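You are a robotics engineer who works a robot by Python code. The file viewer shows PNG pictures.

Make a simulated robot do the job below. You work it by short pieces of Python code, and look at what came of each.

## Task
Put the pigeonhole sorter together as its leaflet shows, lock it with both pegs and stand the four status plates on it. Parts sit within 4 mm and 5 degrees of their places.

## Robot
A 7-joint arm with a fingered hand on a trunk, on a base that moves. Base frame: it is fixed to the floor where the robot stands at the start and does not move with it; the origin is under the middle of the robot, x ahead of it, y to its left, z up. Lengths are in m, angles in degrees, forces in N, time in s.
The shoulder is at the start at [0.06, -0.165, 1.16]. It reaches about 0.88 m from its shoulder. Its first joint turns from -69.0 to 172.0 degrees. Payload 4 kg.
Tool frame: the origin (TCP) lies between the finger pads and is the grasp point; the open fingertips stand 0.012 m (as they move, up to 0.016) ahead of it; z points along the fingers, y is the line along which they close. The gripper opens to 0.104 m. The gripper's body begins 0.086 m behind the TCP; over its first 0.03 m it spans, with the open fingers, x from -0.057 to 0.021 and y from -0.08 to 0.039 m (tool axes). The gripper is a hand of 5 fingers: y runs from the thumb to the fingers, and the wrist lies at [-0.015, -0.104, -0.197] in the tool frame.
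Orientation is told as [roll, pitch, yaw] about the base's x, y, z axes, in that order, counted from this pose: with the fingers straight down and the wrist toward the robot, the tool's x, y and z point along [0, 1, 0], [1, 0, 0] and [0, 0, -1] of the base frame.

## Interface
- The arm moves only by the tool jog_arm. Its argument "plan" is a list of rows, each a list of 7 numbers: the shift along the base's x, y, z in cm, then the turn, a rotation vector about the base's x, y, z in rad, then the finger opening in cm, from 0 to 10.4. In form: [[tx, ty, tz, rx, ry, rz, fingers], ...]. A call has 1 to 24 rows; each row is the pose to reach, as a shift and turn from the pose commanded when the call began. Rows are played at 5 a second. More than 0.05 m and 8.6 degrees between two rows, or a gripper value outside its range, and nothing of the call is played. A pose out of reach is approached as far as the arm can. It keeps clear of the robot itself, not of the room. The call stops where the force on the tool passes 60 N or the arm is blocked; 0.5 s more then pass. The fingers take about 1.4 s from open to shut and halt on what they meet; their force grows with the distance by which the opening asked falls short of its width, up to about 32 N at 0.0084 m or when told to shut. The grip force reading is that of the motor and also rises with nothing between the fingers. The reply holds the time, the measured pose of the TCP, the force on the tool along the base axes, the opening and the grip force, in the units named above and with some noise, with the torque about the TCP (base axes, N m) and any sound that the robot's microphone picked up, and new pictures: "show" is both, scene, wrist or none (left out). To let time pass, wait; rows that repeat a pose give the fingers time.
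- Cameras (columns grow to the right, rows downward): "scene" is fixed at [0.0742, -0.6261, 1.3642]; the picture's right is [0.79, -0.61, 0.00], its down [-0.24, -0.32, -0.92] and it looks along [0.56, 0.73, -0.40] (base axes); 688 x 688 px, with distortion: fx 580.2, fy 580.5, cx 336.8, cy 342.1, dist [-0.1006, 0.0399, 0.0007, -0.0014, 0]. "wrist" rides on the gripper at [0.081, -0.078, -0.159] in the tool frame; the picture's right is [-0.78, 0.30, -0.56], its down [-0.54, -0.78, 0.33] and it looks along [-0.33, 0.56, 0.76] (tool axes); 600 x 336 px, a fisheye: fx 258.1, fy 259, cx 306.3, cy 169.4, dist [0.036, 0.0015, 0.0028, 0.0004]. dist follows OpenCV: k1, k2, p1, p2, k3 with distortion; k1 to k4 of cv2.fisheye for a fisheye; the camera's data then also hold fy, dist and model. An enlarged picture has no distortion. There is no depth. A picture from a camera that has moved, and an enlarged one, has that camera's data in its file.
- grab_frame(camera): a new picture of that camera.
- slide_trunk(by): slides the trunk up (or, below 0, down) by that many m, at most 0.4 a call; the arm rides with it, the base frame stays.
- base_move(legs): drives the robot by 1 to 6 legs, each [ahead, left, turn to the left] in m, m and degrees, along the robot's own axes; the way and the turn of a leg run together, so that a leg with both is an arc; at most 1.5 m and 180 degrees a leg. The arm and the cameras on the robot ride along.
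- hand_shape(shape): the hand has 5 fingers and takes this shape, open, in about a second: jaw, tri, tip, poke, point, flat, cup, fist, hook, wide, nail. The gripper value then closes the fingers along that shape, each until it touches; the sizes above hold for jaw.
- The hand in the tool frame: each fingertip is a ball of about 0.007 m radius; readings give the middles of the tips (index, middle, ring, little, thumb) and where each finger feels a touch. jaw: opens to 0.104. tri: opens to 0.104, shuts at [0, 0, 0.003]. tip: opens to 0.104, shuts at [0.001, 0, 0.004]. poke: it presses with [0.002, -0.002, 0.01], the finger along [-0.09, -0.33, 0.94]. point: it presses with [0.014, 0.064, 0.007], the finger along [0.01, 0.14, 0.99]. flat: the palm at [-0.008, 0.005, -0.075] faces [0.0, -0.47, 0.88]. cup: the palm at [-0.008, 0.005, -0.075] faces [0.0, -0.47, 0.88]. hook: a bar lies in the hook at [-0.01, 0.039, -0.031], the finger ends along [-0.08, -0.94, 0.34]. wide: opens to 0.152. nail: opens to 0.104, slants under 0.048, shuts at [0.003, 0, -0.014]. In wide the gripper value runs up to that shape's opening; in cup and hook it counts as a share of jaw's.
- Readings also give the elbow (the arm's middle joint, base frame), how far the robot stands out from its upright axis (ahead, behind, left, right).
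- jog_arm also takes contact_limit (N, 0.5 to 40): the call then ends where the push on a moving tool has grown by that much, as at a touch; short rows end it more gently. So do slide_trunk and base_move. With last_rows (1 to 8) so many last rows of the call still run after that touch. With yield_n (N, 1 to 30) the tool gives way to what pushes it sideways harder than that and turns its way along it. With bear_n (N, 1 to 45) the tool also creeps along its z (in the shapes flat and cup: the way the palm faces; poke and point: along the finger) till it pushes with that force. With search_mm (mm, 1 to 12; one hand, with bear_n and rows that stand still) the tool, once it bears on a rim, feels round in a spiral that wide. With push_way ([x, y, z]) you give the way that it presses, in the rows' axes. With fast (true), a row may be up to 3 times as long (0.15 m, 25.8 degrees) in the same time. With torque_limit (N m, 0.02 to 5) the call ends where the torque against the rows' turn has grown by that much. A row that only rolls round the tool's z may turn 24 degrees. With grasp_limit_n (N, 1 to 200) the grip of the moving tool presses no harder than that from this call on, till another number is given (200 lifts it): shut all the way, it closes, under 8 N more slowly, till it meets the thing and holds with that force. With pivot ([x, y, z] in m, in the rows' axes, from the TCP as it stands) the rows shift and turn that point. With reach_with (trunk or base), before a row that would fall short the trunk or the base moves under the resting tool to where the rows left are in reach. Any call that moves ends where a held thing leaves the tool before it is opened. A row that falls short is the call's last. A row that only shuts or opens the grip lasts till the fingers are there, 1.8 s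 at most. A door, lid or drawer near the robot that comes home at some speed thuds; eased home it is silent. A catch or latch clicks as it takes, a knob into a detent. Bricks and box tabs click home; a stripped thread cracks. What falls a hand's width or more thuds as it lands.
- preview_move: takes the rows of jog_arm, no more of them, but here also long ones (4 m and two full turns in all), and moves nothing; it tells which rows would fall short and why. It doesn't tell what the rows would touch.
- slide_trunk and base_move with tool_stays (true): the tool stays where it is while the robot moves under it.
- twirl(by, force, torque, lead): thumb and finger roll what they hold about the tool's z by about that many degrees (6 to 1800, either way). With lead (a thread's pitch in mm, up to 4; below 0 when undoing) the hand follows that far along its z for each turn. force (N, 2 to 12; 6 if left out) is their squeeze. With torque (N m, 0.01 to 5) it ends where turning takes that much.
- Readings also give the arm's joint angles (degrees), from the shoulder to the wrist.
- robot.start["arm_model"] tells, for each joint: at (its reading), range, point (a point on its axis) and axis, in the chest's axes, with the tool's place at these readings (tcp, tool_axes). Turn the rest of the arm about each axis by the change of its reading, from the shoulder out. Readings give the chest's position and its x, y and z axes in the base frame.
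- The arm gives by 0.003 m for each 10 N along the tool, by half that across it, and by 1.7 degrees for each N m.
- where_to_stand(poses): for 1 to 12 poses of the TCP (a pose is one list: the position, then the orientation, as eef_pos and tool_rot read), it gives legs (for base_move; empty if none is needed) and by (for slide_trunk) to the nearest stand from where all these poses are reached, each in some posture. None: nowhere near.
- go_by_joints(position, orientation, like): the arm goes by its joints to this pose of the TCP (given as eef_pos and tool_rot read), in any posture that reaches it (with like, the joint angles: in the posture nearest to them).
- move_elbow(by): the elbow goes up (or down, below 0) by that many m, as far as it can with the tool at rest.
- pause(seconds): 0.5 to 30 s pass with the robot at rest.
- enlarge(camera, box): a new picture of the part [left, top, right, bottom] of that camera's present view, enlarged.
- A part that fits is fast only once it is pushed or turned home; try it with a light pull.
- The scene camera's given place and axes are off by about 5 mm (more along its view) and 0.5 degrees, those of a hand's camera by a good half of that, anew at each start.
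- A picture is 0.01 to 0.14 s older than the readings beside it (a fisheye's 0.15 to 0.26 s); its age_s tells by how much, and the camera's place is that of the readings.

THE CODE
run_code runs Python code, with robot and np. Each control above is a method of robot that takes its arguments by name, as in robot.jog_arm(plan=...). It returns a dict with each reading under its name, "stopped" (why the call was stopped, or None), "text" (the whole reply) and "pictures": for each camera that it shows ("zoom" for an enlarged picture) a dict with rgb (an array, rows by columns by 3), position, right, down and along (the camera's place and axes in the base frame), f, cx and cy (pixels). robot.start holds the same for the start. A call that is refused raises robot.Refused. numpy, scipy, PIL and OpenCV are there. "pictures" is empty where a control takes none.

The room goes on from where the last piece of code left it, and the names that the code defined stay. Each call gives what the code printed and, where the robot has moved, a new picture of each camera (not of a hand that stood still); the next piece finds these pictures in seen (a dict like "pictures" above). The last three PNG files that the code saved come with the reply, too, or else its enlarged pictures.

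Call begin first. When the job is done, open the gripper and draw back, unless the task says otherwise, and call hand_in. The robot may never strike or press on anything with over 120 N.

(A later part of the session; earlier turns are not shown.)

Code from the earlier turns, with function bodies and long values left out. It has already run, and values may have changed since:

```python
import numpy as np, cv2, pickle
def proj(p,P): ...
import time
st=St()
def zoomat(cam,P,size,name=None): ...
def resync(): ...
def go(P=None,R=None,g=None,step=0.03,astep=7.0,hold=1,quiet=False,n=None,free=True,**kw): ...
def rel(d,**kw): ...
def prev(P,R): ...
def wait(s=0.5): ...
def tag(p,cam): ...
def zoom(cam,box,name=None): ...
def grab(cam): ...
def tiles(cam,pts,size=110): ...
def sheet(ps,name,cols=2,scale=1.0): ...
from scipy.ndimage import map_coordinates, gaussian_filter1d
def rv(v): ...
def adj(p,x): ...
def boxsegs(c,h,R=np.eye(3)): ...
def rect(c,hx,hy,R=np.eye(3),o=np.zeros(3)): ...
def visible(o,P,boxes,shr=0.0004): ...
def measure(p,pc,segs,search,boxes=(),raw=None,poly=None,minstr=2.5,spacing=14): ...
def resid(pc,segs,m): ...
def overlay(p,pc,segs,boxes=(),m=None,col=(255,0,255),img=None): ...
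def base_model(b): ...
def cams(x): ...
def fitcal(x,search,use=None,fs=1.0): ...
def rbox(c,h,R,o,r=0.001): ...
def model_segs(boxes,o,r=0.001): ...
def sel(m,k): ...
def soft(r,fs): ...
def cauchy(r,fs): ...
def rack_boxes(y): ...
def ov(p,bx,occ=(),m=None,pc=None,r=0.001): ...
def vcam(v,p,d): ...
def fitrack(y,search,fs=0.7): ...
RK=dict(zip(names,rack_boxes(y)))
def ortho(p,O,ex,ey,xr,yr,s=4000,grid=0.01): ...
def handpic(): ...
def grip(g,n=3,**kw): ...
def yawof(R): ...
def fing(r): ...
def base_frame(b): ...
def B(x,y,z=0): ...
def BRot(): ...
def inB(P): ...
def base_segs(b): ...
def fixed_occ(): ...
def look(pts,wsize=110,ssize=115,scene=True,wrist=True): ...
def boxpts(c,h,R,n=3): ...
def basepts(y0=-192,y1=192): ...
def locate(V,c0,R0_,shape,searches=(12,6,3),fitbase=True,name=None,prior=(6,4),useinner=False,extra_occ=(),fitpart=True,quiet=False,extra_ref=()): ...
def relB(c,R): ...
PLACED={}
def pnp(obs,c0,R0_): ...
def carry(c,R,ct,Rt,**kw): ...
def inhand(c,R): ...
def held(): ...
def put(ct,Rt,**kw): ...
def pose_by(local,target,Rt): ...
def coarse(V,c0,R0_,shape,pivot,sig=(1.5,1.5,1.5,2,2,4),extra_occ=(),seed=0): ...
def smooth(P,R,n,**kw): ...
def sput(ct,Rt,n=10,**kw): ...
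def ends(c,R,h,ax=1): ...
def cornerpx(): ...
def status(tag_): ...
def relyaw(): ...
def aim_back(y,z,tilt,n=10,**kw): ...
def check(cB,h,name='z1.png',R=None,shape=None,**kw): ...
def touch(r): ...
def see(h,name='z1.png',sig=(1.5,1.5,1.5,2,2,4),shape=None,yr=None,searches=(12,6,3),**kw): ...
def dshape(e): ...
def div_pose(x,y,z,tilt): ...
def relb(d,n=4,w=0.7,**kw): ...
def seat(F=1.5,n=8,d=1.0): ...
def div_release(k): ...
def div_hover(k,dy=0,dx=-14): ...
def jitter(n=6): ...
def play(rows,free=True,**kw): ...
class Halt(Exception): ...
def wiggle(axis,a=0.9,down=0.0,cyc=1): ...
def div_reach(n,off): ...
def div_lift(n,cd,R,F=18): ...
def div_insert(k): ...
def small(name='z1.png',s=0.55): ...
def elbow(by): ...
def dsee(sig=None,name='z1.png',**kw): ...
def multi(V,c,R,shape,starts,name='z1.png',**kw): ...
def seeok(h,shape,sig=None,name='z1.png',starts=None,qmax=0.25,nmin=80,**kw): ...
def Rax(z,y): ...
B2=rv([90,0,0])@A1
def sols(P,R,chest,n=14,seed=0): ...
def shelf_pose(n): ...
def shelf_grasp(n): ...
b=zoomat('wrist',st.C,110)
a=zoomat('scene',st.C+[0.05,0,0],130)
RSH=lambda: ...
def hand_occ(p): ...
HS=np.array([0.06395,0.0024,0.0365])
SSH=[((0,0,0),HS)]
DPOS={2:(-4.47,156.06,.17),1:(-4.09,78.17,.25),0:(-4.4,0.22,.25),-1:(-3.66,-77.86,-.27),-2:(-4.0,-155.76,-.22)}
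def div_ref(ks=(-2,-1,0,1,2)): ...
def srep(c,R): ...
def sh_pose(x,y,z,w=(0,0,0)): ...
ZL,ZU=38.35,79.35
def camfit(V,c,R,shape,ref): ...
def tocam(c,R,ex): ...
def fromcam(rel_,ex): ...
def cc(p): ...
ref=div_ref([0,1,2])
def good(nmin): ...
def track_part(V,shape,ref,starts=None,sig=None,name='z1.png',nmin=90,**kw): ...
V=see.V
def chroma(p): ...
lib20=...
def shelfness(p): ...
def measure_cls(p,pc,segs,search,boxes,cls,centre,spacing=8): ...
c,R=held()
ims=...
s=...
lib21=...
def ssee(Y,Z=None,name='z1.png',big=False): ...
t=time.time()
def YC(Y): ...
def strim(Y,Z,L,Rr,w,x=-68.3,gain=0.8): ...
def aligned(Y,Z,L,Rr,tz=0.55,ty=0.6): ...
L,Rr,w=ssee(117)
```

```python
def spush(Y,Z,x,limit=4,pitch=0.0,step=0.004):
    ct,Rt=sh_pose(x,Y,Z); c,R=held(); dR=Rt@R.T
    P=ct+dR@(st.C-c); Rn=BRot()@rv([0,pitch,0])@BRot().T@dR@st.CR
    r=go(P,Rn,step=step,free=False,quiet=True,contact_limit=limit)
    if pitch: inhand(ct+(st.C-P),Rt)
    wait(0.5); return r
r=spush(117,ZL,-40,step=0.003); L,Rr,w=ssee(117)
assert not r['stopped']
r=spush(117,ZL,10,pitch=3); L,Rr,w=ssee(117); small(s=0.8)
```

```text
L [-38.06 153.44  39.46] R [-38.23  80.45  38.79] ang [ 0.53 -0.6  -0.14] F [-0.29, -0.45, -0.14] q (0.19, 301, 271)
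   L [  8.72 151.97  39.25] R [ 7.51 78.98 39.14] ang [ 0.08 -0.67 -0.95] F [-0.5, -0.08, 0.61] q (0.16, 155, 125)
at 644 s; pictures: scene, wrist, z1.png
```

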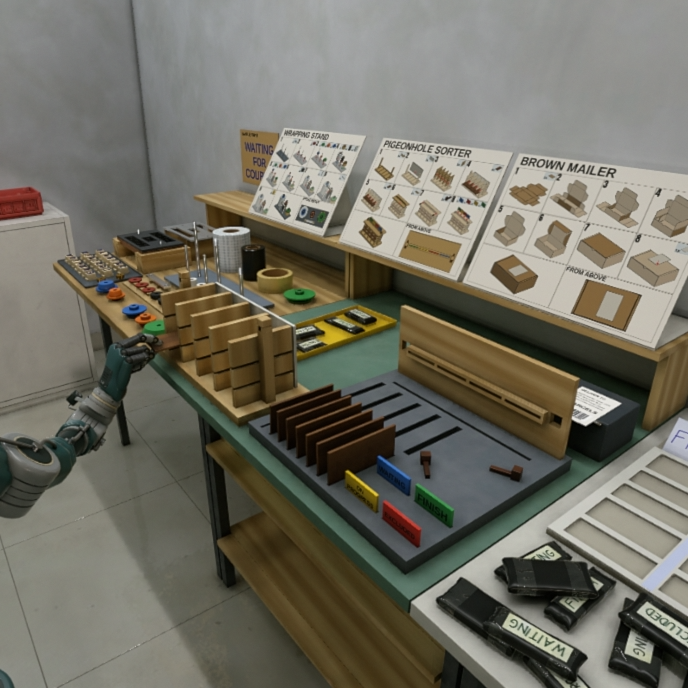

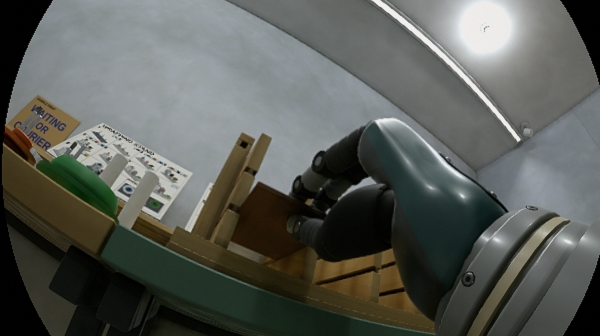

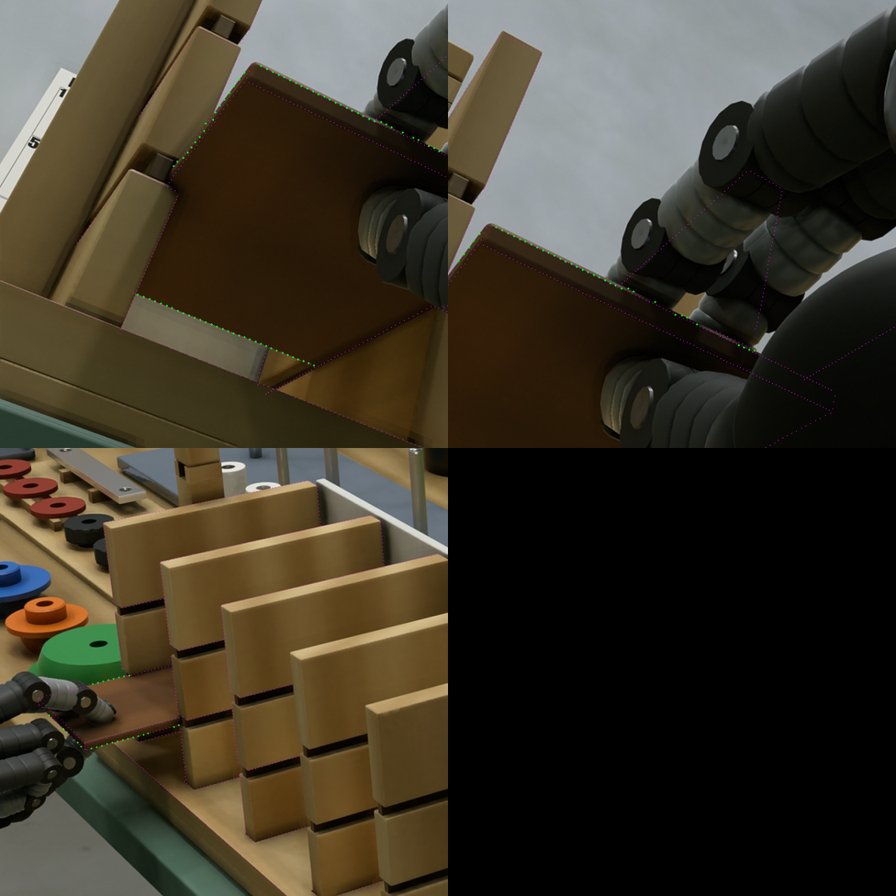

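```python
lib22 = r'''
def shome(Y,Z,xnow):
    r=go(st.C+BRot()@np.array([56-xnow,0,0])/1000,step=0.004,free=False,quiet=True,contact_limit=5); wait(0.3)
    if r['stopped']: raise Halt('stuck')
    for i in range(8):
        r=relb([1.3,0,0],n=2,w=0.5)
        if r['mean force'][0]<-1.6 or i>=4: break
    print('   home',i+1,r['mean force'])
    grip(0.013,n=3)
    r=go(st.C+BRot()@np.array([-0.05,0,0]),step=0.005,free=False,quiet=True); wait(0.5)
def scheck(Y,Z,name='z1.png'):
    c,R=sh_pose(61,Y,Z); k=int(round((Y-39)/78)); ref=div_ref([j for j in range(k-1,k+3) if -2<=j<=2])
    V=look(np.r_[[B(x,Y+s*45,z) for x in(-66,-20) for s in(-1,1) for z in(0,40,80,125)]])
    c,R=locate(V,c,R,SSH,searches=(22,9,4),name=name,quiet=True,extra_ref=ref,cls=shelfness,prior=(3,0.3))
    print('   placed: front edge',inB(c-R[:,0]*HS[0]).round(2),srep(c,R)[2],locate.q); return c,R
'''
open('lib22.py','w').write(lib22); exec(lib22)
shome(117,ZL,(L[0]+Rr[0])/2); scheck(117,ZL); PLACED['sL117']=((-3,117,ZL),(64,36.5,2.4))
a=zoomat('scene',B(-60,117,40),60); b=zoomat('wrist',B(-66,117,38),130); sheet([a,b],'z1.png',scale=0.8)
```

```text
Traceback (most recent call last):
  File "code89", line 19, in <module>
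    shome(117,ZL,(L[0]+Rr[0])/2); scheck(117,ZL); PLACED['sL117']=((-3,117,ZL),(64,36.5,2.4))
    ~~~~~^^^^^^^^^^^^^^^^^^^^^^^
Refused: 0.3 is not a number from 0.5 to 30
at 647 s; pictures: scene, wrist
```

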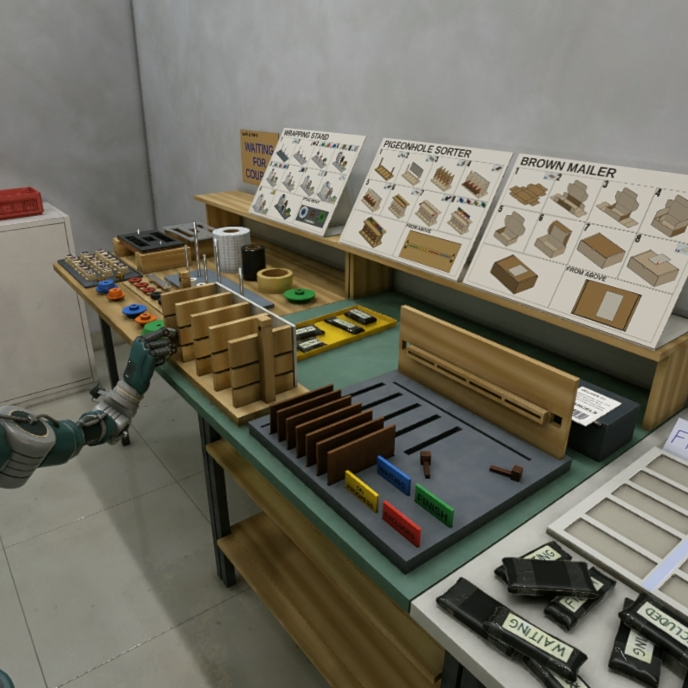

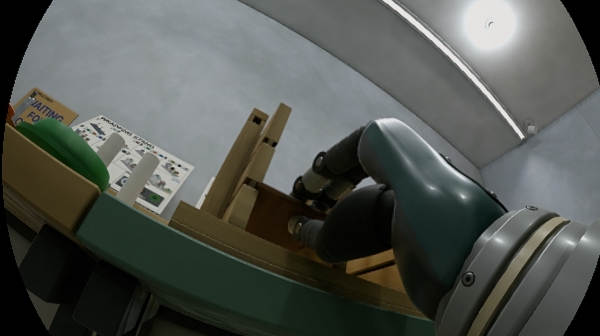

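```python
lib23 = r'''
def sfront(Y,Z,x,name='z1.png'):
    c,R=sh_pose(x,Y,Z); k=int(round((Y-39)/78)); ref=div_ref([j for j in range(k-1,k+3) if -2<=j<=2])
    V=look(np.r_[[B(xx,Y+s*45,z) for xx in(-75,-30) for s in(-1,1) for z in(0,40,80,125)]])
    c,R=locate(V,c,R,SSH,searches=(22,9,4),name=name,quiet=True,extra_ref=ref,cls=shelfness,prior=((3,0.3,0.3),0.3))
    f=inB(c-R[:,0]*HS[0]); print('   front edge',f.round(2),srep(c,R)[2],locate.q,'F',st.r.get('mean force')); return f[0]+2000*HS[0]
def shome(Y,Z,xnow):
    if xnow<54:
        r=go(st.C+BRot()@np.array([56-xnow,0,0])/1000,step=0.004,free=False,quiet=True,contact_limit=5); wait(0.5)
        if r['stopped']: raise Halt('stuck')
    x=sfront(Y,Z,56)
    if not 52<x<60: raise Halt('odd depth')
    relb([61-x,0,0],n=5); x=sfront(Y,Z,61)
    grip(0.013,n=3)
    r=go(st.C+BRot()@np.array([-0.05,0,0]),step=0.005,free=False,quiet=True); wait(0.5)
    x=sfront(Y,Z,x); PLACED['s%d_%d'%(Y,Z)]=((x-64,Y,Z),(64,36.5,2.4)); return x
'''
open('lib23.py','w').write(lib23); exec(lib23)
s=open('lib10.py').read().replace("[[prior[0]]*3+[prior[1]]*3]","[np.r_[np.ones(3)*prior[0],np.ones(3)*prior[1]]]"); open('lib10.py','w').write(s); exec(s)
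wait(0.5); x=shome(117,ZL,56); small(s=0.8)
```

```text
front edge [-70.72 116.88  37.87] [-0.08 -0.23  0.04] (0.24, 53, 37) F [0.24, -0.18, -0.06]
   front edge [-66.86 117.2   38.48] [-0.32  0.06 -0.18] (1.27, 50, 16) F [0.85, 0.3, 2.46]
   front edge [-67.6  116.72  37.69] [ 0.55 -0.32  0.24] (0.94, 70, 25) F [-0.16, -0.28, -0.24]
at 654 s; pictures: scene, wrist, z1.png
```

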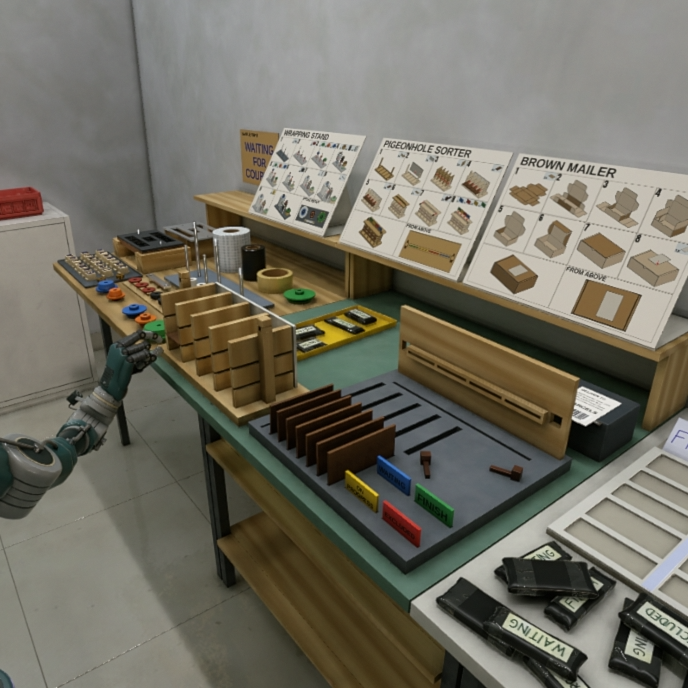

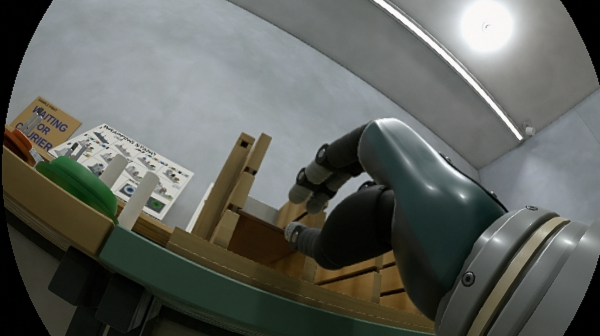

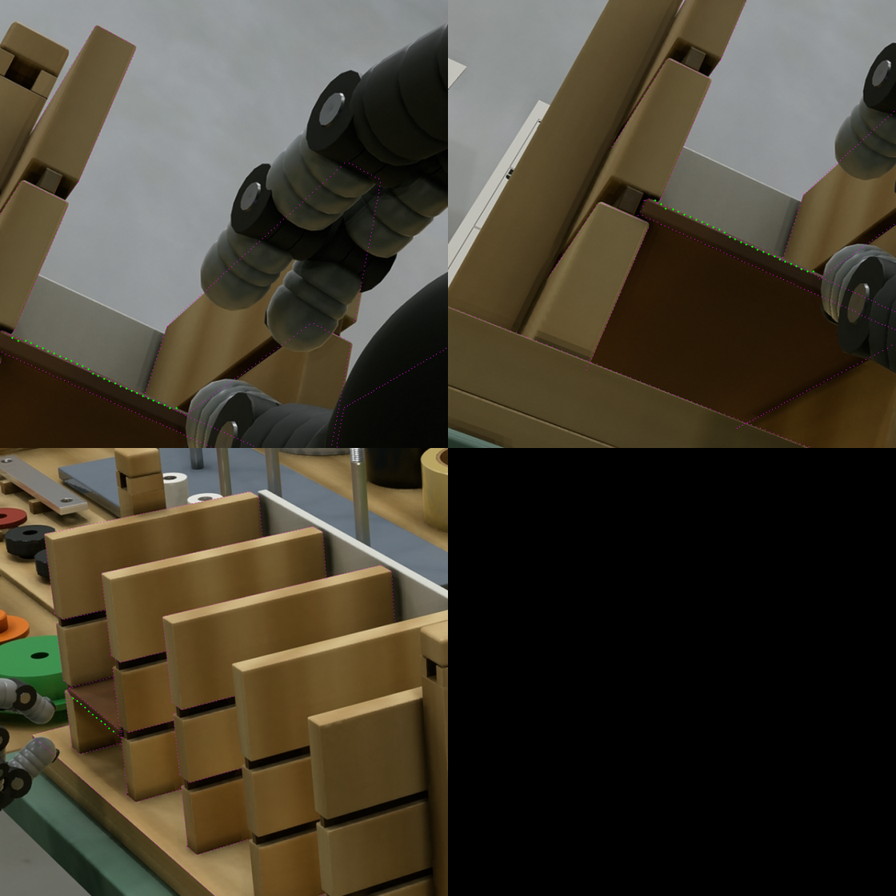

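```python
lib24 = r'''
def shelf_fetch(n,Y,Z):
    Pg,Rg,Ry=shelf_grasp(n)
    if st.C[0]>0.40: go([0.39,st.C[1],st.C[2]],step=0.015,quiet=True)
    P1=np.array([0.40,Pg[1]+0.004,0.86]); t=prev(P1,Rg); assert t.startswith('every'),t
    go(P1,Rg,g=0.013,step=0.025,astep=6,quiet=True)
    t=prev(Pg,Rg); assert t.startswith('every'),t
    go(Pg+Ry@[-0.03,0.002,0],Rg,step=0.015,hold=2,quiet=True)
    go(Pg+Ry@[-0.024,0.002,0],Rg,step=0.004,quiet=True)
    r=go(Pg+Ry@[0.003,0.0015,0],Rg,step=0.004,contact_limit=3,quiet=True); r=wait(0.5)
    if st.C[0]<Pg[0]-0.001: raise Halt('met something')
    print('   before',touch(r),r['mean force'],r['elbow'],r['joint angles'])
    grip(0,n=3,grasp_limit_n=16); r=wait(0.5); print('   ',r['grip_width'],r['grip_force'],touch(r))
    if not touch(r) or touch(r)[0].count('[')<4: raise Halt('grip')
    cs,Rs=shelf_pose(n); inhand(cs,Rs)
    rel([0,0,0.022],step=0.003,free=False,quiet=True); r=wait(0.5); RK.pop(n)
    if r['mean force'][2]<-2: raise Halt('heavy')
    go(st.C+[-0.01,0,0.08],step=0.012,quiet=True)
    go(st.C+[0,-0.02 if st.C[1]>0.1 else 0,0],BRot()@rv([0,-6,0])@B2,astep=5,quiet=True)
    c,R=held(); D=BRot()@rv([0,7,0])@BRot().T; inhand(st.C+D@(c-st.C),D@R)
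    y0=inB(held()[0])[1]
    put(*sh_pose(-110,y0,125),step=0.02,quiet=True)
    put(*sh_pose(-110,Y,Z+5),step=0.02,quiet=True); put(*sh_pose(-90,Y,Z),step=0.007,hold=2,quiet=True); wait(1)
    return ssee(Y,big=True)
def shelf_enter(Y,Z,L,Rr,w):
    sput(*sh_pose(-71,YC(Y),Z),n=8,free=False); wait(0.8); L,Rr,w=ssee(Y)
    for attempt in range(5):
        for i in range(6):
            if aligned(Y,Z,L,Rr) and max(L[0],Rr[0])>-72 and abs(w[2])<1.2: break
            if abs(w[2])>1.5 or abs(w[0])>2: strim(Y,Z,L,Rr,w,x=-70,gain=1)
            else: strim(Y,Z,L,Rr,w,x=-68.6)
            L,Rr,w=ssee(Y)
        r=relb([-63.5-(L[0]+Rr[0])/2,0,0],n=6,contact_limit=2.5); L,Rr,w=ssee(Y)
        if min(L[0],Rr[0])>-65.3 and abs(L[2]-Z)<1.3 and abs(Rr[2]-Z)<1.3: return L,Rr,w
        relb([-5,0,0],n=4); L,Rr,w=ssee(Y)
    raise Halt('no entry')
def shelf_in(Y,Z):
    r=spush(Y,Z,-40,step=0.003); L,Rr,w=ssee(Y)
    if r['stopped'] or L[0]<-45: raise Halt('stuck early')
    r=spush(Y,Z,10,pitch=3); L,Rr,w=ssee(Y)
    if r['stopped']: raise Halt('stuck')
    return shome(Y,Z,(L[0]+Rr[0])/2)
'''
open('lib24.py','w').write(lib24); exec(lib24)
L,Rr,w=shelf_fetch('s2',39,ZL); L,Rr,w=shelf_enter(39,ZL,L,Rr,w); small(s=0.6)
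```

```text
before [] [-0.29, -0.05, 0.04] [0.0522, -0.1514, 1.0268] [75.4, 60.3, -100.5, 91.7, 74.2, 15.0, -77.3]
    0.0011 15.8 ['touch: [[0.0081, 0.0022, 0.0044], [-0.01, 0.0021, 0.0042], -, -, [-0.0001, -0.0021, 0.0036]]']
   L [-90.56  79.86  44.85] R [-89.29   7.43  35.89] ang [7.03 1.63 1.1 ] F [0.06, -0.1, -0.35] q (0.14, 285, 264)
   L [-70.91  77.82  34.5 ] R [-69.38   5.19  41.61] ang [-5.59 -0.15  1.21] F [-0.35, -0.12, -0.57] q (0.18, 266, 245)
   L [-70.74  74.95  38.82] R [-71.28   1.95  38.73] ang [ 0.07 -0.26 -0.43] F [-0.21, 0.27, -0.22] q (0.19, 262, 217)
   L [-62.68  74.62  38.39] R [-63.17   1.62  38.28] ang [ 0.08 -0.26 -0.38] F [0.03, -0.15, -0.38] q (0.2, 262, 213)
at 693 s; pictures: scene, wrist, z1.png
```

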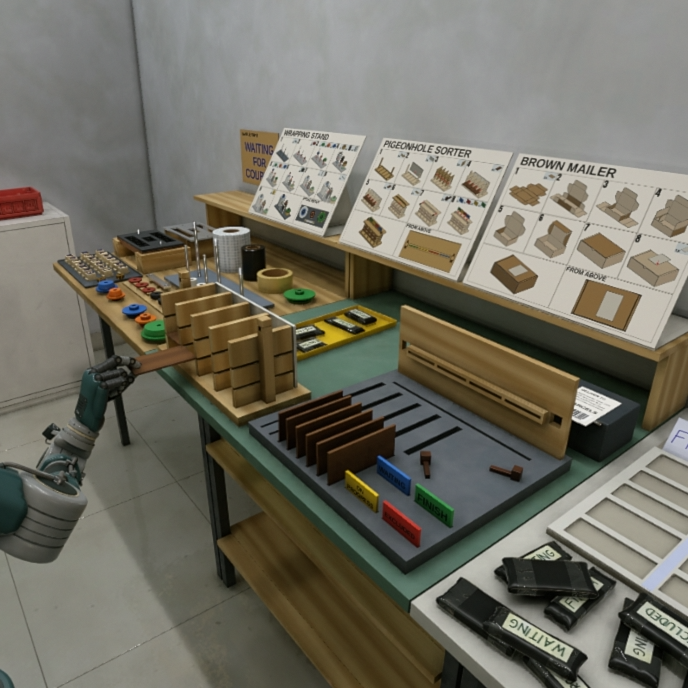

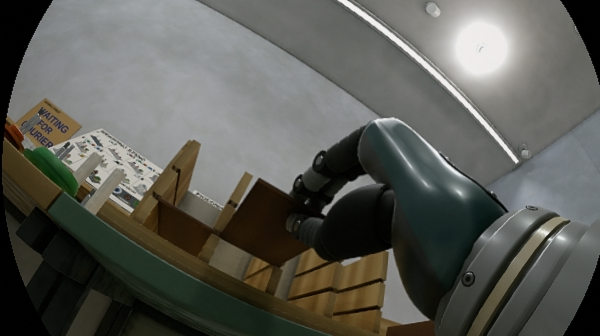

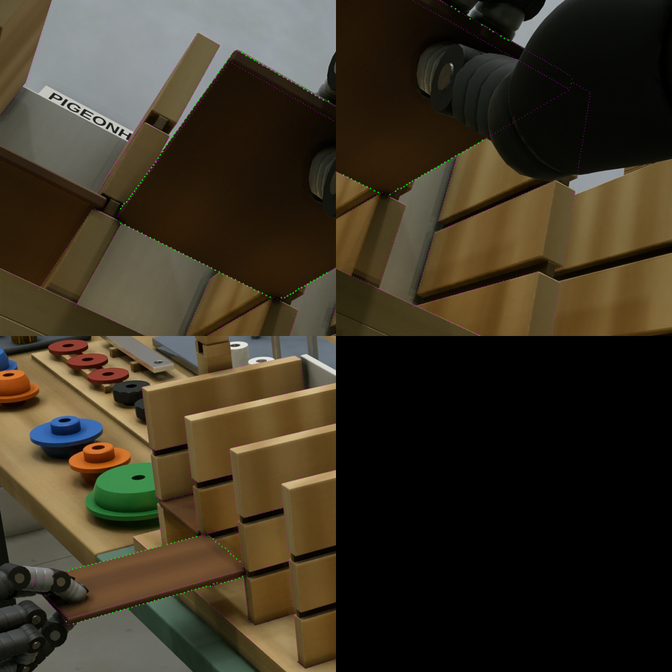

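```python
x=shelf_in(39,ZL); print('home at',x)
L,Rr,w=shelf_fetch('s3',-39,ZL); L,Rr,w=shelf_enter(-39,ZL,L,Rr,w); small(s=0.6)
```

```text
L [-39.68  75.45  38.26] R [-39.87   2.45  38.59] ang [-0.25  0.18 -0.15] F [-0.39, 0.01, -0.48] q (0.21, 260, 224)
   L [12.91 75.38 38.59] R [13.04  2.38 38.53] ang [ 0.05 -0.35  0.1 ] F [-0.5, -0.12, 2.9] q (0.11, 175, 151)
   front edge [-72.95  39.11  38.86] [0.24 0.25 0.03] (0.16, 84, 66) F [-0.9, -0.4, 2.54]
   front edge [-68.49  38.77  38.62] [0.22 0.13 0.19] (0.22, 73, 55) F [-1.85, -0.88, 4.32]
   front edge [-69.65  38.96  37.68] [ 0.08 -0.33  0.03] (0.08, 63, 60) F [-0.11, 0.07, -0.17]
home at 58.24606229936701
   before [] [0.23, 0.21, 0.1] [0.052, -0.1511, 1.0521] [87.0, 61.1, -115.5, 90.3, 72.6, 21.1, -70.3]
    0.0 16.2 ['touch: [[0.0081, 0.0021, 0.004], [-0.0105, 0.003, 0.0034], -, -, [0.0006, -0.002, 0.0028]]']
   L [-92.2    9.25  50.22] R [-87.45 -63.57  52.24] ang [-1.46 -3.92  3.78] F [0.01, -0.21, -0.26] q (0.13, 351, 334)
   L [-71.55  -0.77  37.69] R [-71.14 -73.77  37.43] ang [0.2  0.15 0.32] F [0.21, -0.11, -0.32] q (0.15, 280, 257)
   L [-68.38  -2.18  38.24] R [-68.   -75.18  37.98] ang [0.2  0.14 0.3 ] F [0.21, -0.15, 0.28] q (0.15, 275, 254)
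   L [-64.73  -1.62  39.59] R [-63.65 -74.6   38.35] ang [0.97 0.09 0.85] F [-1.15, -0.59, -0.31] q (0.17, 268, 240)
at 747 s; pictures: scene, wrist, z1.png
```

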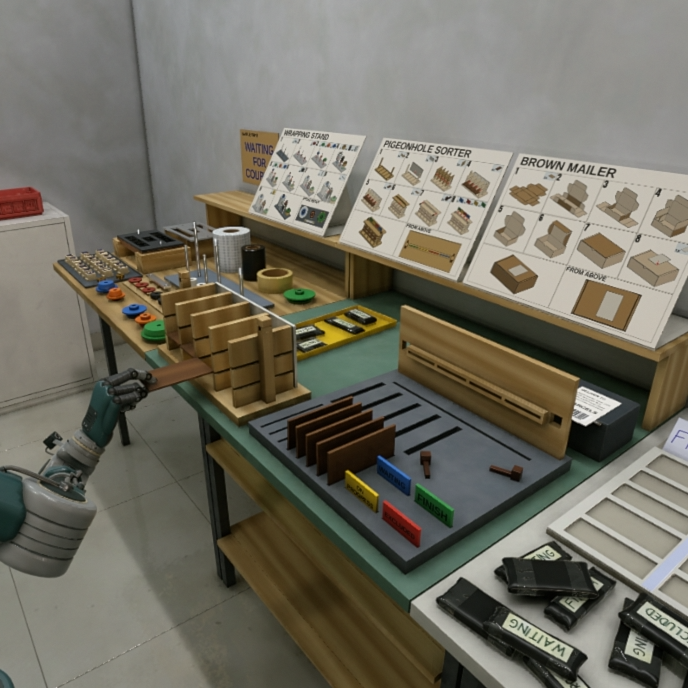

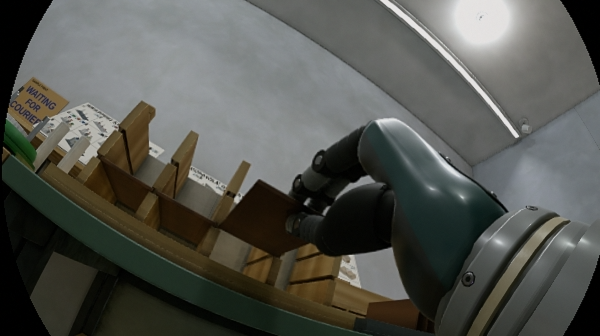

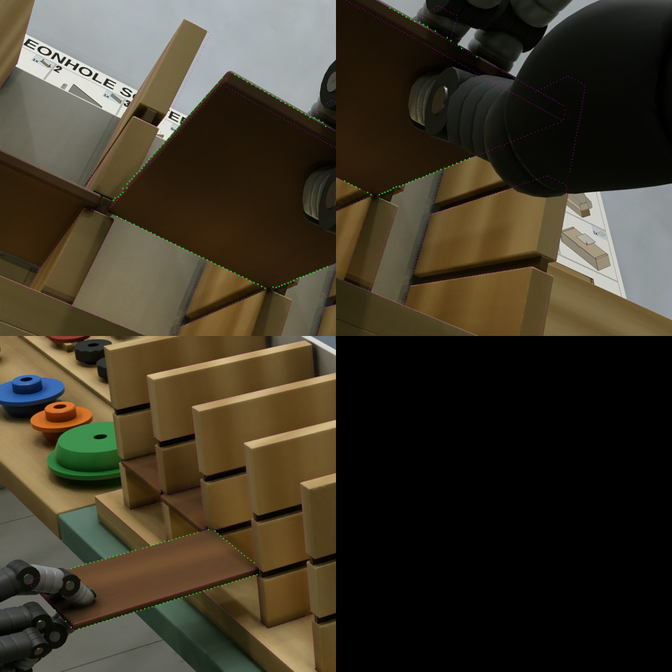

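```python
lib25 = r'''
def nudge(Y,Z,x):
    """push the shelf's front edge with the thumb tip till its far edge is at 61.3"""
    Rn=BRot()@rv([0,0,-10])@B2; grip(0.016,n=2); tip=np.array([0,-0.0158,0.003])
    def at(X): return B(X-7,Y,Z)-Rn@tip
    if st.C[0]>0.45: go([0.44,st.C[1],st.C[2]],step=0.01,quiet=True)
    go(at(-100),Rn,step=0.015,quiet=True); go(at(x-128-6),Rn,step=0.006,hold=2,quiet=True); X=x-128-6; wait(0.5)
    tgt=-67.8
    for it in range(4):
        relb([tgt-X,0,0],n=6); X=tgt; print('   nudge F',st.r['mean force']); relb([-18,0,0],n=4); X-=18
        x2=sfront(Y,Z,max(x,59.5))
        if x2>60.3 or abs(st.r['mean force'][0])>6: break
        tgt+=min(2.5,61.2-x2)
    relb([-30,0,0],n=4); PLACED['s%d_%d'%(Y,Z)]=((x2-64,Y,Z),(64,36.5,2.4)); return x2
'''
open('lib25.py','w').write(lib25); exec(lib25)
x=shelf_in(-39,ZL); print('home at',x)
if x<60: print(nudge(-39,ZL,x))
print(nudge(39,ZL,58.2)); small(s=0.6)
```

```text
L [-40.39  -2.89  38.99] R [-40.3  -75.89  38.22] ang [ 0.6  -0.13  0.07] F [-0.24, 0.31, 0.11] q (0.15, 296, 272)
   L [11.54 -1.57 39.06] R [ 11.97 -74.57  38.66] ang [ 0.31 -0.21  0.33] F [0.27, -0.16, 0.23] q (0.35, 157, 106)
   front edge [-72.69 -38.85  38.22] [ 0.02 -0.51 -0.08] (0.3, 97, 62) F [-0.03, 0.05, -0.13]
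   front edge [-67.66 -39.14  38.24] [ 0.29 -0.05  0.11] (0.2, 97, 77) F [-0.4, 0.05, 1.77]
   front edge [-67.68 -39.06  38.19] [0.05 0.04 0.05] (0.18, 100, 81) F [-0.03, -0.07, 0.15]
home at 60.22490122629789
   nudge F [-0.24, 0.11, 0.06]
   front edge [-65.72  39.01  38.38] [0.07 0.16 0.01] (0.15, 18, 17) F [0.25, 0.19, 0.12]
62.182638985295654
at 773 s; pictures: scene, wrist, z1.png
```

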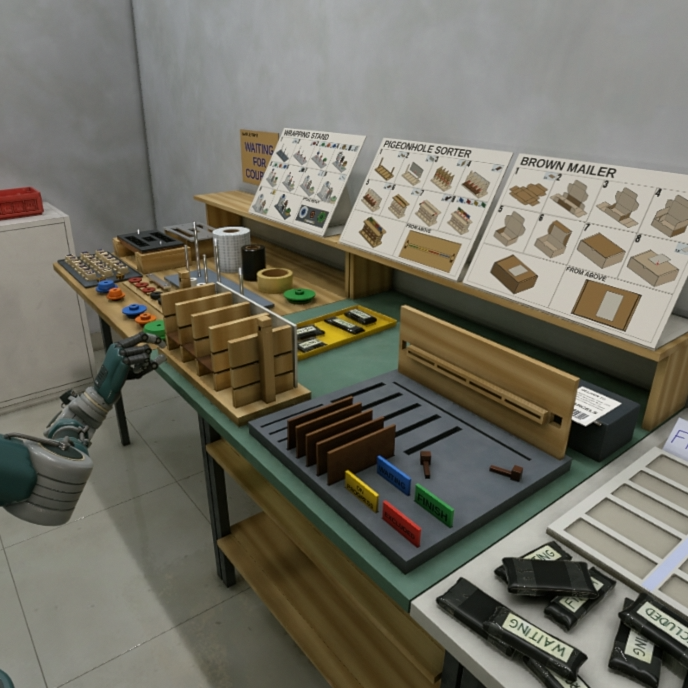

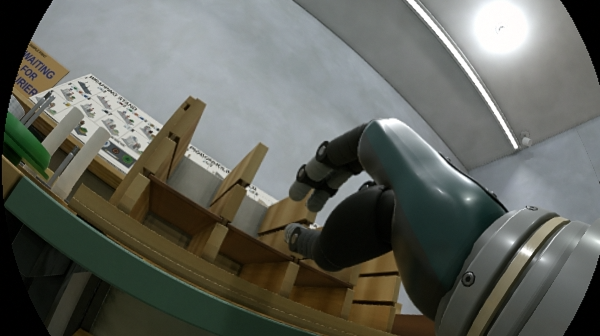

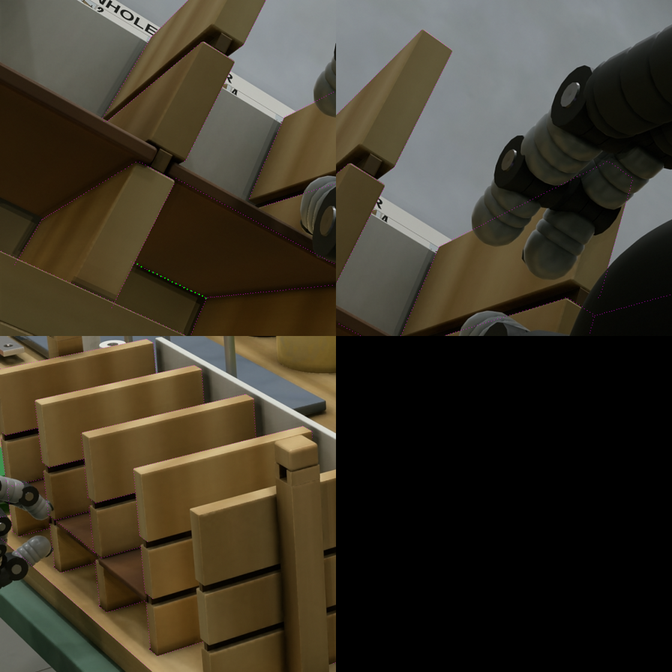

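```python
wait(0.5)
for Y in (117,-39,39):
    sfront(Y,ZL,59.5); print(locate.x[6:].round(2))
a=zoomat('scene',B(-60,39,40),70); b=zoomat('wrist',B(-66,39,38),130); sheet([a,b],'z2.png',scale=0.8); small(s=0.6)
```

```text
front edge [-68.04 117.27  38.08] [ 0.02 -0.1  -0.12] (0.09, 114, 106) F [0.05, 0.23, 0.22]
[ 0.29  0.69  2.96 -0.22  0.09  0.01 -0.6   0.    0.5   0.   -0.    0.01]
   front edge [-67.34 -39.09  37.78] [ 0.07 -0.28  0.04] (0.13, 97, 88) F [0.05, 0.23, 0.22]
[ 0.03 -0.49 -0.28 -0.15 -0.02  0.01  0.18 -0.13 -0.05  0.    0.02  0.02]
   front edge [-65.33  39.01  38.09] [ 0.08 -0.02  0.02] (0.12, 67, 63) F [0.05, 0.23, 0.22]
[ 0.84  0.22  2.45 -0.17  0.17 -0.01 -0.31 -0.09  0.55  0.    0.01  0.02]
at 774 s; pictures: scene, wrist, z2.png, z1.png
```

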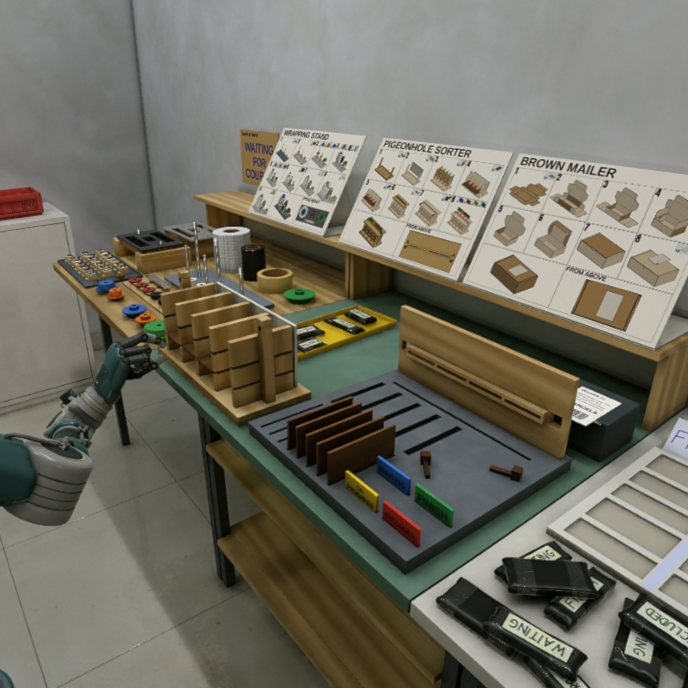

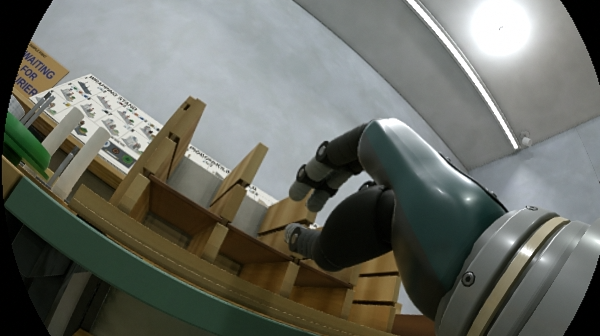

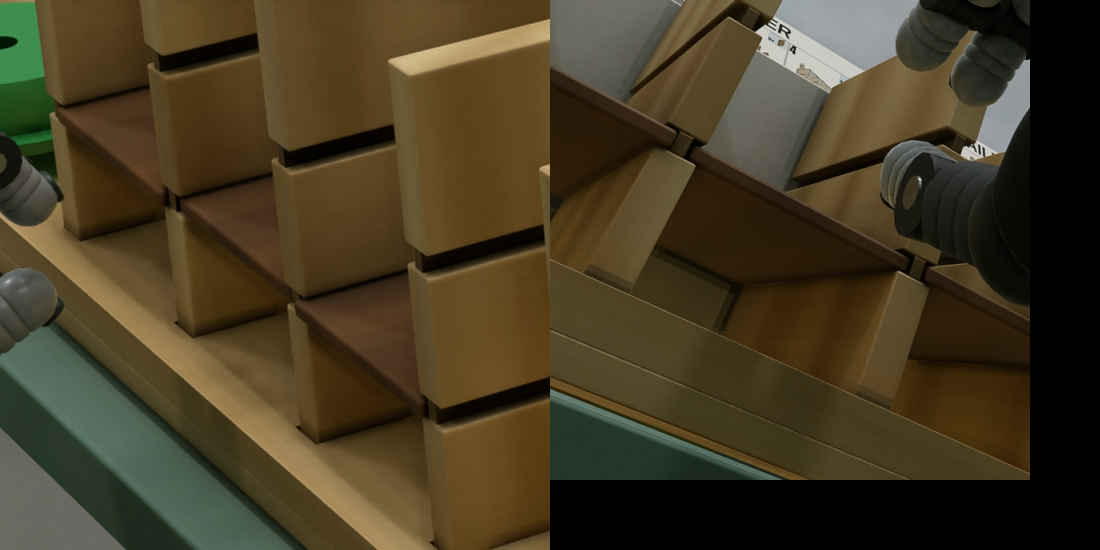

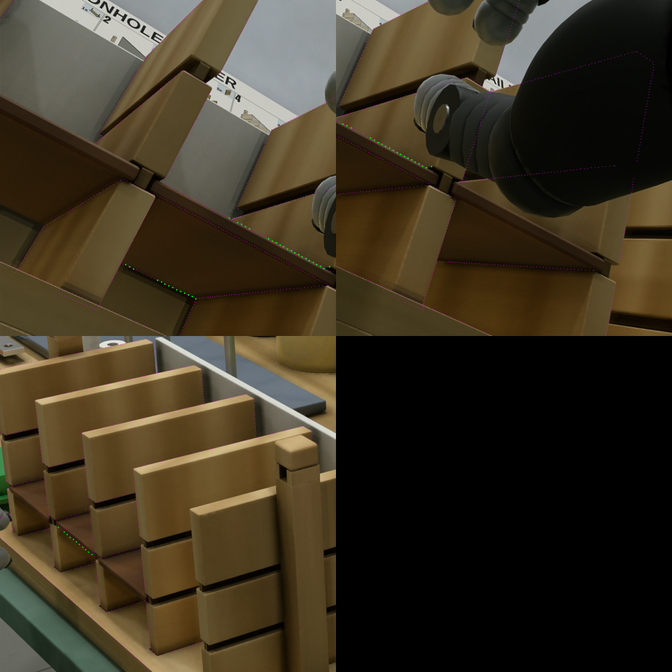

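```python
s=open('lib25.py').read().replace('tgt=-67.8','tgt=-69.5'); open('lib25.py','w').write(s); exec(s)
s=open('lib23.py').read().replace('relb([61-x','relb([61.5-x'); open('lib23.py','w').write(s); exec(s)
L,Rr,w=shelf_fetch('s4',-117,ZL); L,Rr,w=shelf_enter(-117,ZL,L,Rr,w); x=shelf_in(-117,ZL); print('home at',x); small(s=0.5)
```

```text
before [] [-0.17, 0.17, 0.02] [0.0507, -0.1533, 1.0701] [90.2, 61.2, -122.4, 86.7, 67.0, 26.2, -62.8]
    0.0 16.2 ['touch: [[0.0078, 0.0031, 0.0041], [-0.009, 0.0034, 0.0037], -, -, [0.0005, -0.0023, 0.0033]]']
   L [-90.64 -78.33  41.24] R [ -91.38 -151.32   40.95] ang [ 0.23  1.28 -0.57] F [0.12, 0.16, -0.15] q (0.17, 498, 459)
   L [-69.21 -80.89  36.  ] R [ -69.09 -153.88   37.38] ang [-1.08  0.74  0.09] F [0.02, 0.2, -0.67] q (0.21, 386, 340)
   L [-69.97 -80.02  39.26] R [ -69.31 -153.01   40.06] ang [-0.63  0.17  0.52] F [0.12, 0.07, -0.11] q (0.15, 384, 332)
   L [-69.63 -78.35  38.41] R [ -68.69 -151.34   38.06] ang [0.27 0.18 0.74] F [-0.06, 0.3, -0.31] q (0.15, 381, 321)
   L [-68.22 -80.08  38.65] R [ -68.48 -153.08   38.56] ang [ 0.07 -0.01 -0.21] F [-0.15, 0.12, -0.42] q (0.14, 386, 330)
t 810.2 P [0.3724, 0.2476, 0.8591] rpy [-176.1, -81.4, -175.1] F [-2.0, -0.2, -0.4] M [0.0, 0.05, -0.01] w 0.0 gf 16.2 q [55.2, 34.7, -107.6, 92.5, 93.6, 97.3, -51.0] STOP: stopped in row 6: the force on the tool changed by as much as was asked; the commanded pose now lies on the row's line, as far along as the tool got 
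    ["stopped in row 6: the force on the tool changed by as much as was asked; the commanded pose now lies on the row's line, as far along as the tool got"]
   L [-64.49 -82.95  39.82] R [ -66.32 -155.9    41.66] ang [-1.45 -1.04 -1.42] F [-1.24, 0.38, -0.56] q (0.12, 376, 334)
   L [-68.86 -82.06  40.22] R [ -70.3  -154.92   44.42] ang [-3.31 -1.78 -1.08] F [-0.28, -0.08, -0.47] q (0.28, 383, 328)
   L [-69.78 -80.7   39.32] R [ -70.18 -153.7    39.48] ang [-0.12 -0.15 -0.31] F [0.14, 0.17, -0.39] q (0.13, 288, 250)
   L [-68.14 -81.66  39.17] R [ -69.35 -154.62   36.99] ang [ 1.71  0.18 -0.94] F [0.27, -0.11, -0.31] q (0.16, 396, 339)
   L [-68.09 -80.19  37.51] R [ -67.89 -153.18   36.82] ang [0.54 0.52 0.16] F [0.25, 0.33, -0.16] q (0.16, 384, 331)
   L [-69.41 -79.87  38.04] R [ -69.25 -152.87   38.15] ang [-0.08  0.59  0.13] F [-0.09, -0.08, -0.66] q (0.17, 292, 239)
   L [-63.83 -80.2   38.21] R [ -63.55 -153.2    38.3 ] ang [-0.08  0.28  0.22] F [0.49, 0.06, -0.33] q (0.17, 367, 313)
   L [-38.65 -80.14  38.59] R [ -38.19 -153.14   39.28] ang [-0.54 -0.48  0.36] F [-0.05, 0.02, -0.47] q (0.16, 315, 271)
   L [ 11.11 -80.97  37.93] R [  11.07 -153.97   38.04] ang [-0.09  0.52 -0.03] F [0.2, -0.09, -0.07] q (0.13, 251, 217)
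   front edge [ -73.36 -117.12   38.34] [-0.65 -0.   -0.14] (0.71, 114, 48) F [-0.21, -0.13, 0.08]
   front edge [ -64.59 -116.54   38.61] [-0.67  0.13 -0.39] (1.11, 49, 13) F [-0.13, -0.37, -0.01]
   front edge [ -66.77 -117.02   37.96] [ 0.03 -0.03  0.  ] (0.2, 100, 70) F [0.29, 0.3, -0.3]
home at 61.130763206041024
at 837 s; pictures: scene, wrist, z1.png
```

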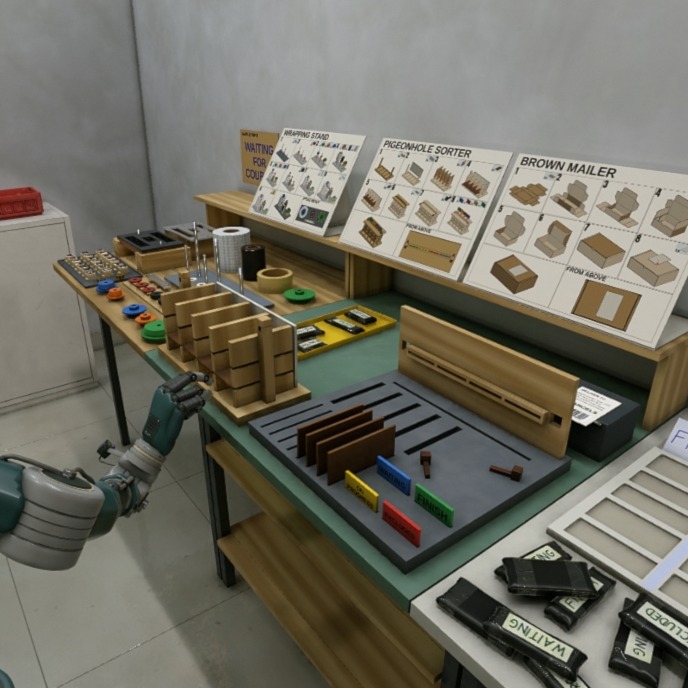

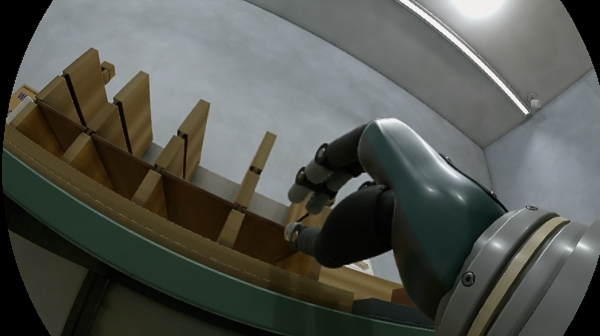

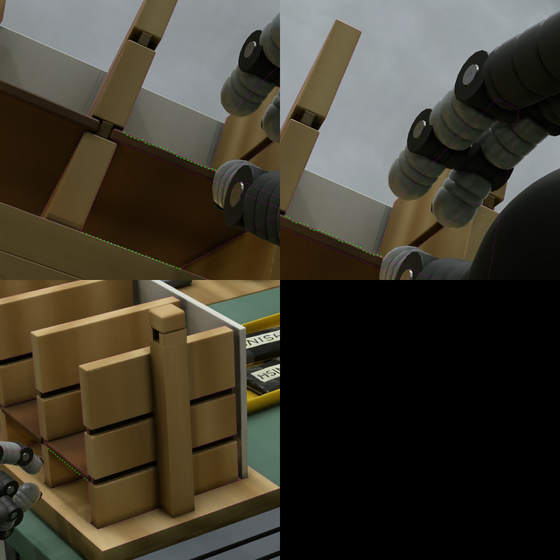

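```python
L,Rr,w=shelf_fetch('s5',117,ZU); L,Rr,w=shelf_enter(117,ZU,L,Rr,w); x=shelf_in(117,ZU); print('home at',x,st.q); small(s=0.5)
```

```text
before [] [-0.16, 0.24, 0.1] [0.0417, -0.1588, 1.0689] [89.8, 63.0, -121.8, 83.7, 58.1, 28.3, -54.0]
    0.0012 15.5 ['touch: [[0.0092, 0.002, 0.0042], [-0.0084, 0.0024, 0.0045], -, -, [0.0, -0.0034, 0.0032]]']
   L [-90.91 155.81  82.99] R [-89.68  82.84  84.74] ang [-1.37 -0.52  0.97] F [0.06, -0.17, -0.65] q (0.13, 309, 283)
   L [-70.12 154.08  79.78] R [-70.88  81.08  79.59] ang [ 0.15 -0.1  -0.6 ] F [-0.09, -0.44, 0.01] q (0.27, 334, 269)
   L [-68.87 153.07  79.95] R [-68.42  80.07  80.22] ang [-0.21 -0.24  0.35] F [0.01, -0.02, -0.47] q (0.25, 336, 267)
   L [-69.05 153.35  79.42] R [-68.48  80.35  79.63] ang [-0.16 -0.19  0.45] F [0.07, -0.02, -0.54] q (0.16, 341, 286)
   L [-63.98 153.56  79.3 ] R [-63.72  80.56  79.8 ] ang [-0.39  0.01  0.21] F [-0.16, -0.11, -0.61] q (0.19, 337, 274)
   L [-37.85 153.07  80.36] R [-38.19  80.07  79.96] ang [ 0.31 -0.72 -0.26] F [0.25, -0.12, -0.25] q (0.15, 224, 186)
   L [  9.99 152.65  80.24] R [10.31 79.66 79.66] ang [0.46 0.06 0.25] F [-0.13, 0.22, 0.15] q (0.15, 139, 112)
   front edge [-72.39 116.89  79.38] [-0.03  0.01  0.05] (0.42, 51, 27) F [-1.03, 0.01, 2.39]
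   front edge [-67.73 116.89  79.21] [ 0.2  -0.07  0.09] (0.22, 48, 37) F [0.18, -0.12, -0.3]
   front edge [-67.2  116.95  79.  ] [ 0.07 -0.06  0.05] (0.1, 72, 57) F [0.11, -0.3, 0.08]
home at 60.70211821582653 [ 55.3   0.5 -93.3  66.2 102.3  81.3 -59.1]
at 893 s; pictures: scene, wrist, z1.png
```

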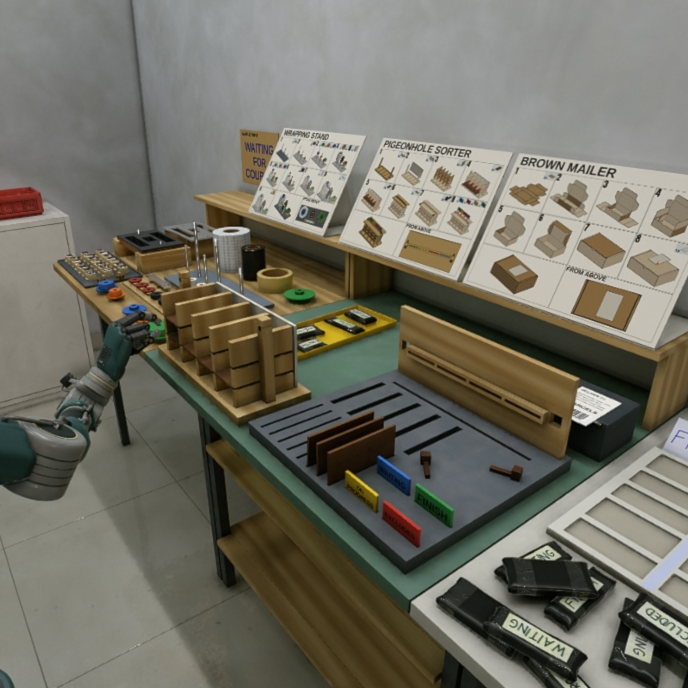

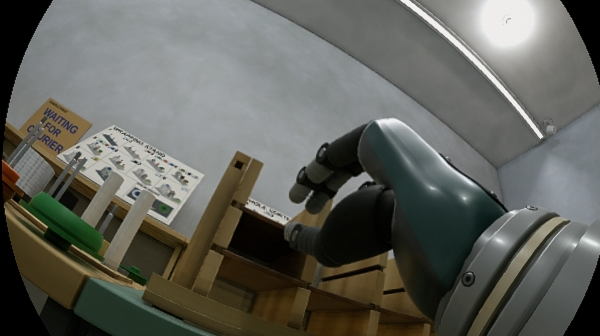

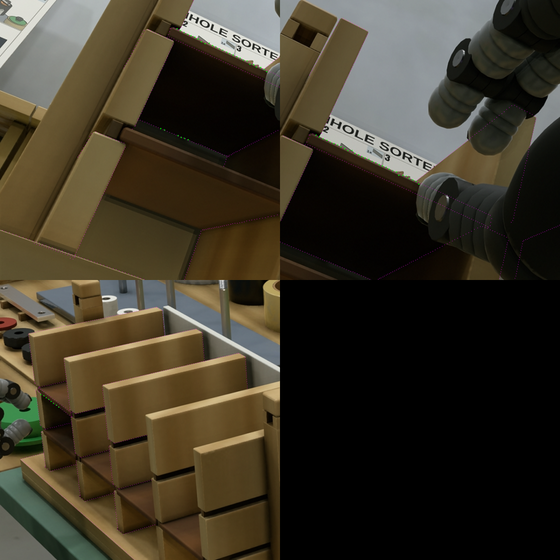

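```python
L,Rr,w=shelf_fetch('s6',39,ZU); L,Rr,w=shelf_enter(39,ZU,L,Rr,w); x=shelf_in(39,ZU); print('home at',x,st.q); small(s=0.4)
```

```text
before [] [0.41, 0.16, 0.26] [0.0302, -0.1649, 1.0618] [85.6, 64.8, -117.2, 80.1, 49.1, 30.3, -46.8]
    0.0 15.4 ['touch: [[0.0088, 0.0029, 0.0042], [-0.0069, 0.0033, 0.0038], -, -, [-0.0011, -0.0019, 0.0027]]']
   L [-91.87  82.45  89.09] R [-87.12   9.61  90.31] ang [-0.84 -3.73  3.76] F [0.05, 0.12, -0.42] q (0.16, 350, 322)
   L [-71.35  78.42  77.7 ] R [-70.14   5.63  83.15] ang [-4.28 -0.7   0.98] F [-0.17, -0.06, -0.28] q (0.19, 352, 321)
   L [-70.09  74.07  88.89] R [-71.58   2.54  74.38] ang [11.44 -2.05 -1.39] F [-0.08, 0.04, -0.66] q (0.27, 353, 254)
   L [-69.93  75.38  77.09] R [-68.7    2.43  79.67] ang [-2.04  1.02  0.95] F [-0.25, -0.02, -0.2] q (0.28, 386, 304)
   L [-70.44  76.06  76.83] R [-70.29   3.12  79.68] ang [-2.23  0.51  0.11] F [-0.23, -0.2, -0.06] q (0.19, 278, 235)
   L [-69.83  74.97  78.42] R [-69.57   1.99  79.86] ang [-1.13  1.02  0.2 ] F [-0.07, -0.22, -0.41] q (0.16, 315, 272)
   L [-69.65  76.27  78.09] R [-69.43   3.27  78.49] ang [-0.31 -0.02  0.17] F [0.27, 0.1, -0.68] q (0.17, 314, 275)
   L [-68.76  76.52  79.46] R [-68.35   3.53  80.43] ang [-0.76 -0.37  0.32] F [0.02, -0.09, -0.19] q (0.17, 354, 321)
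   L [-63.06  74.67  79.78] R [-62.81   1.67  79.36] ang [0.33 0.18 0.19] F [-0.15, 0.15, -0.13] q (0.17, 341, 298)
   L [-39.07  75.68  79.65] R [-39.23   2.68  79.5 ] ang [ 0.11 -0.25 -0.12] F [0.0, 0.16, -0.58] q (0.14, 257, 230)
   L [10.91 76.19 79.1 ] R [11.91  3.2  79.28] ang [-0.14 -0.07  0.79] F [-0.03, -0.01, 0.84] q (0.16, 132, 112)
   front edge [-71.97  39.08  79.38] [ 0.25  0.2  -0.02] (0.96, 71, 22) F [-0.04, -0.53, 0.4]
   front edge [-67.86  38.86  79.25] [0.42 0.2  0.12] (0.3, 72, 49) F [0.39, 0.45, -0.28]
   front edge [-68.46  38.97  78.85] [ 0.1  -0.11  0.02] (1.44, 57, 20) F [0.18, -0.02, -0.34]
home at 59.44292723039625 [ 55.7  12.8 -94.7  79.9 106.   82.4 -65.8]
at 957 s; pictures: scene, wrist, z1.png
```

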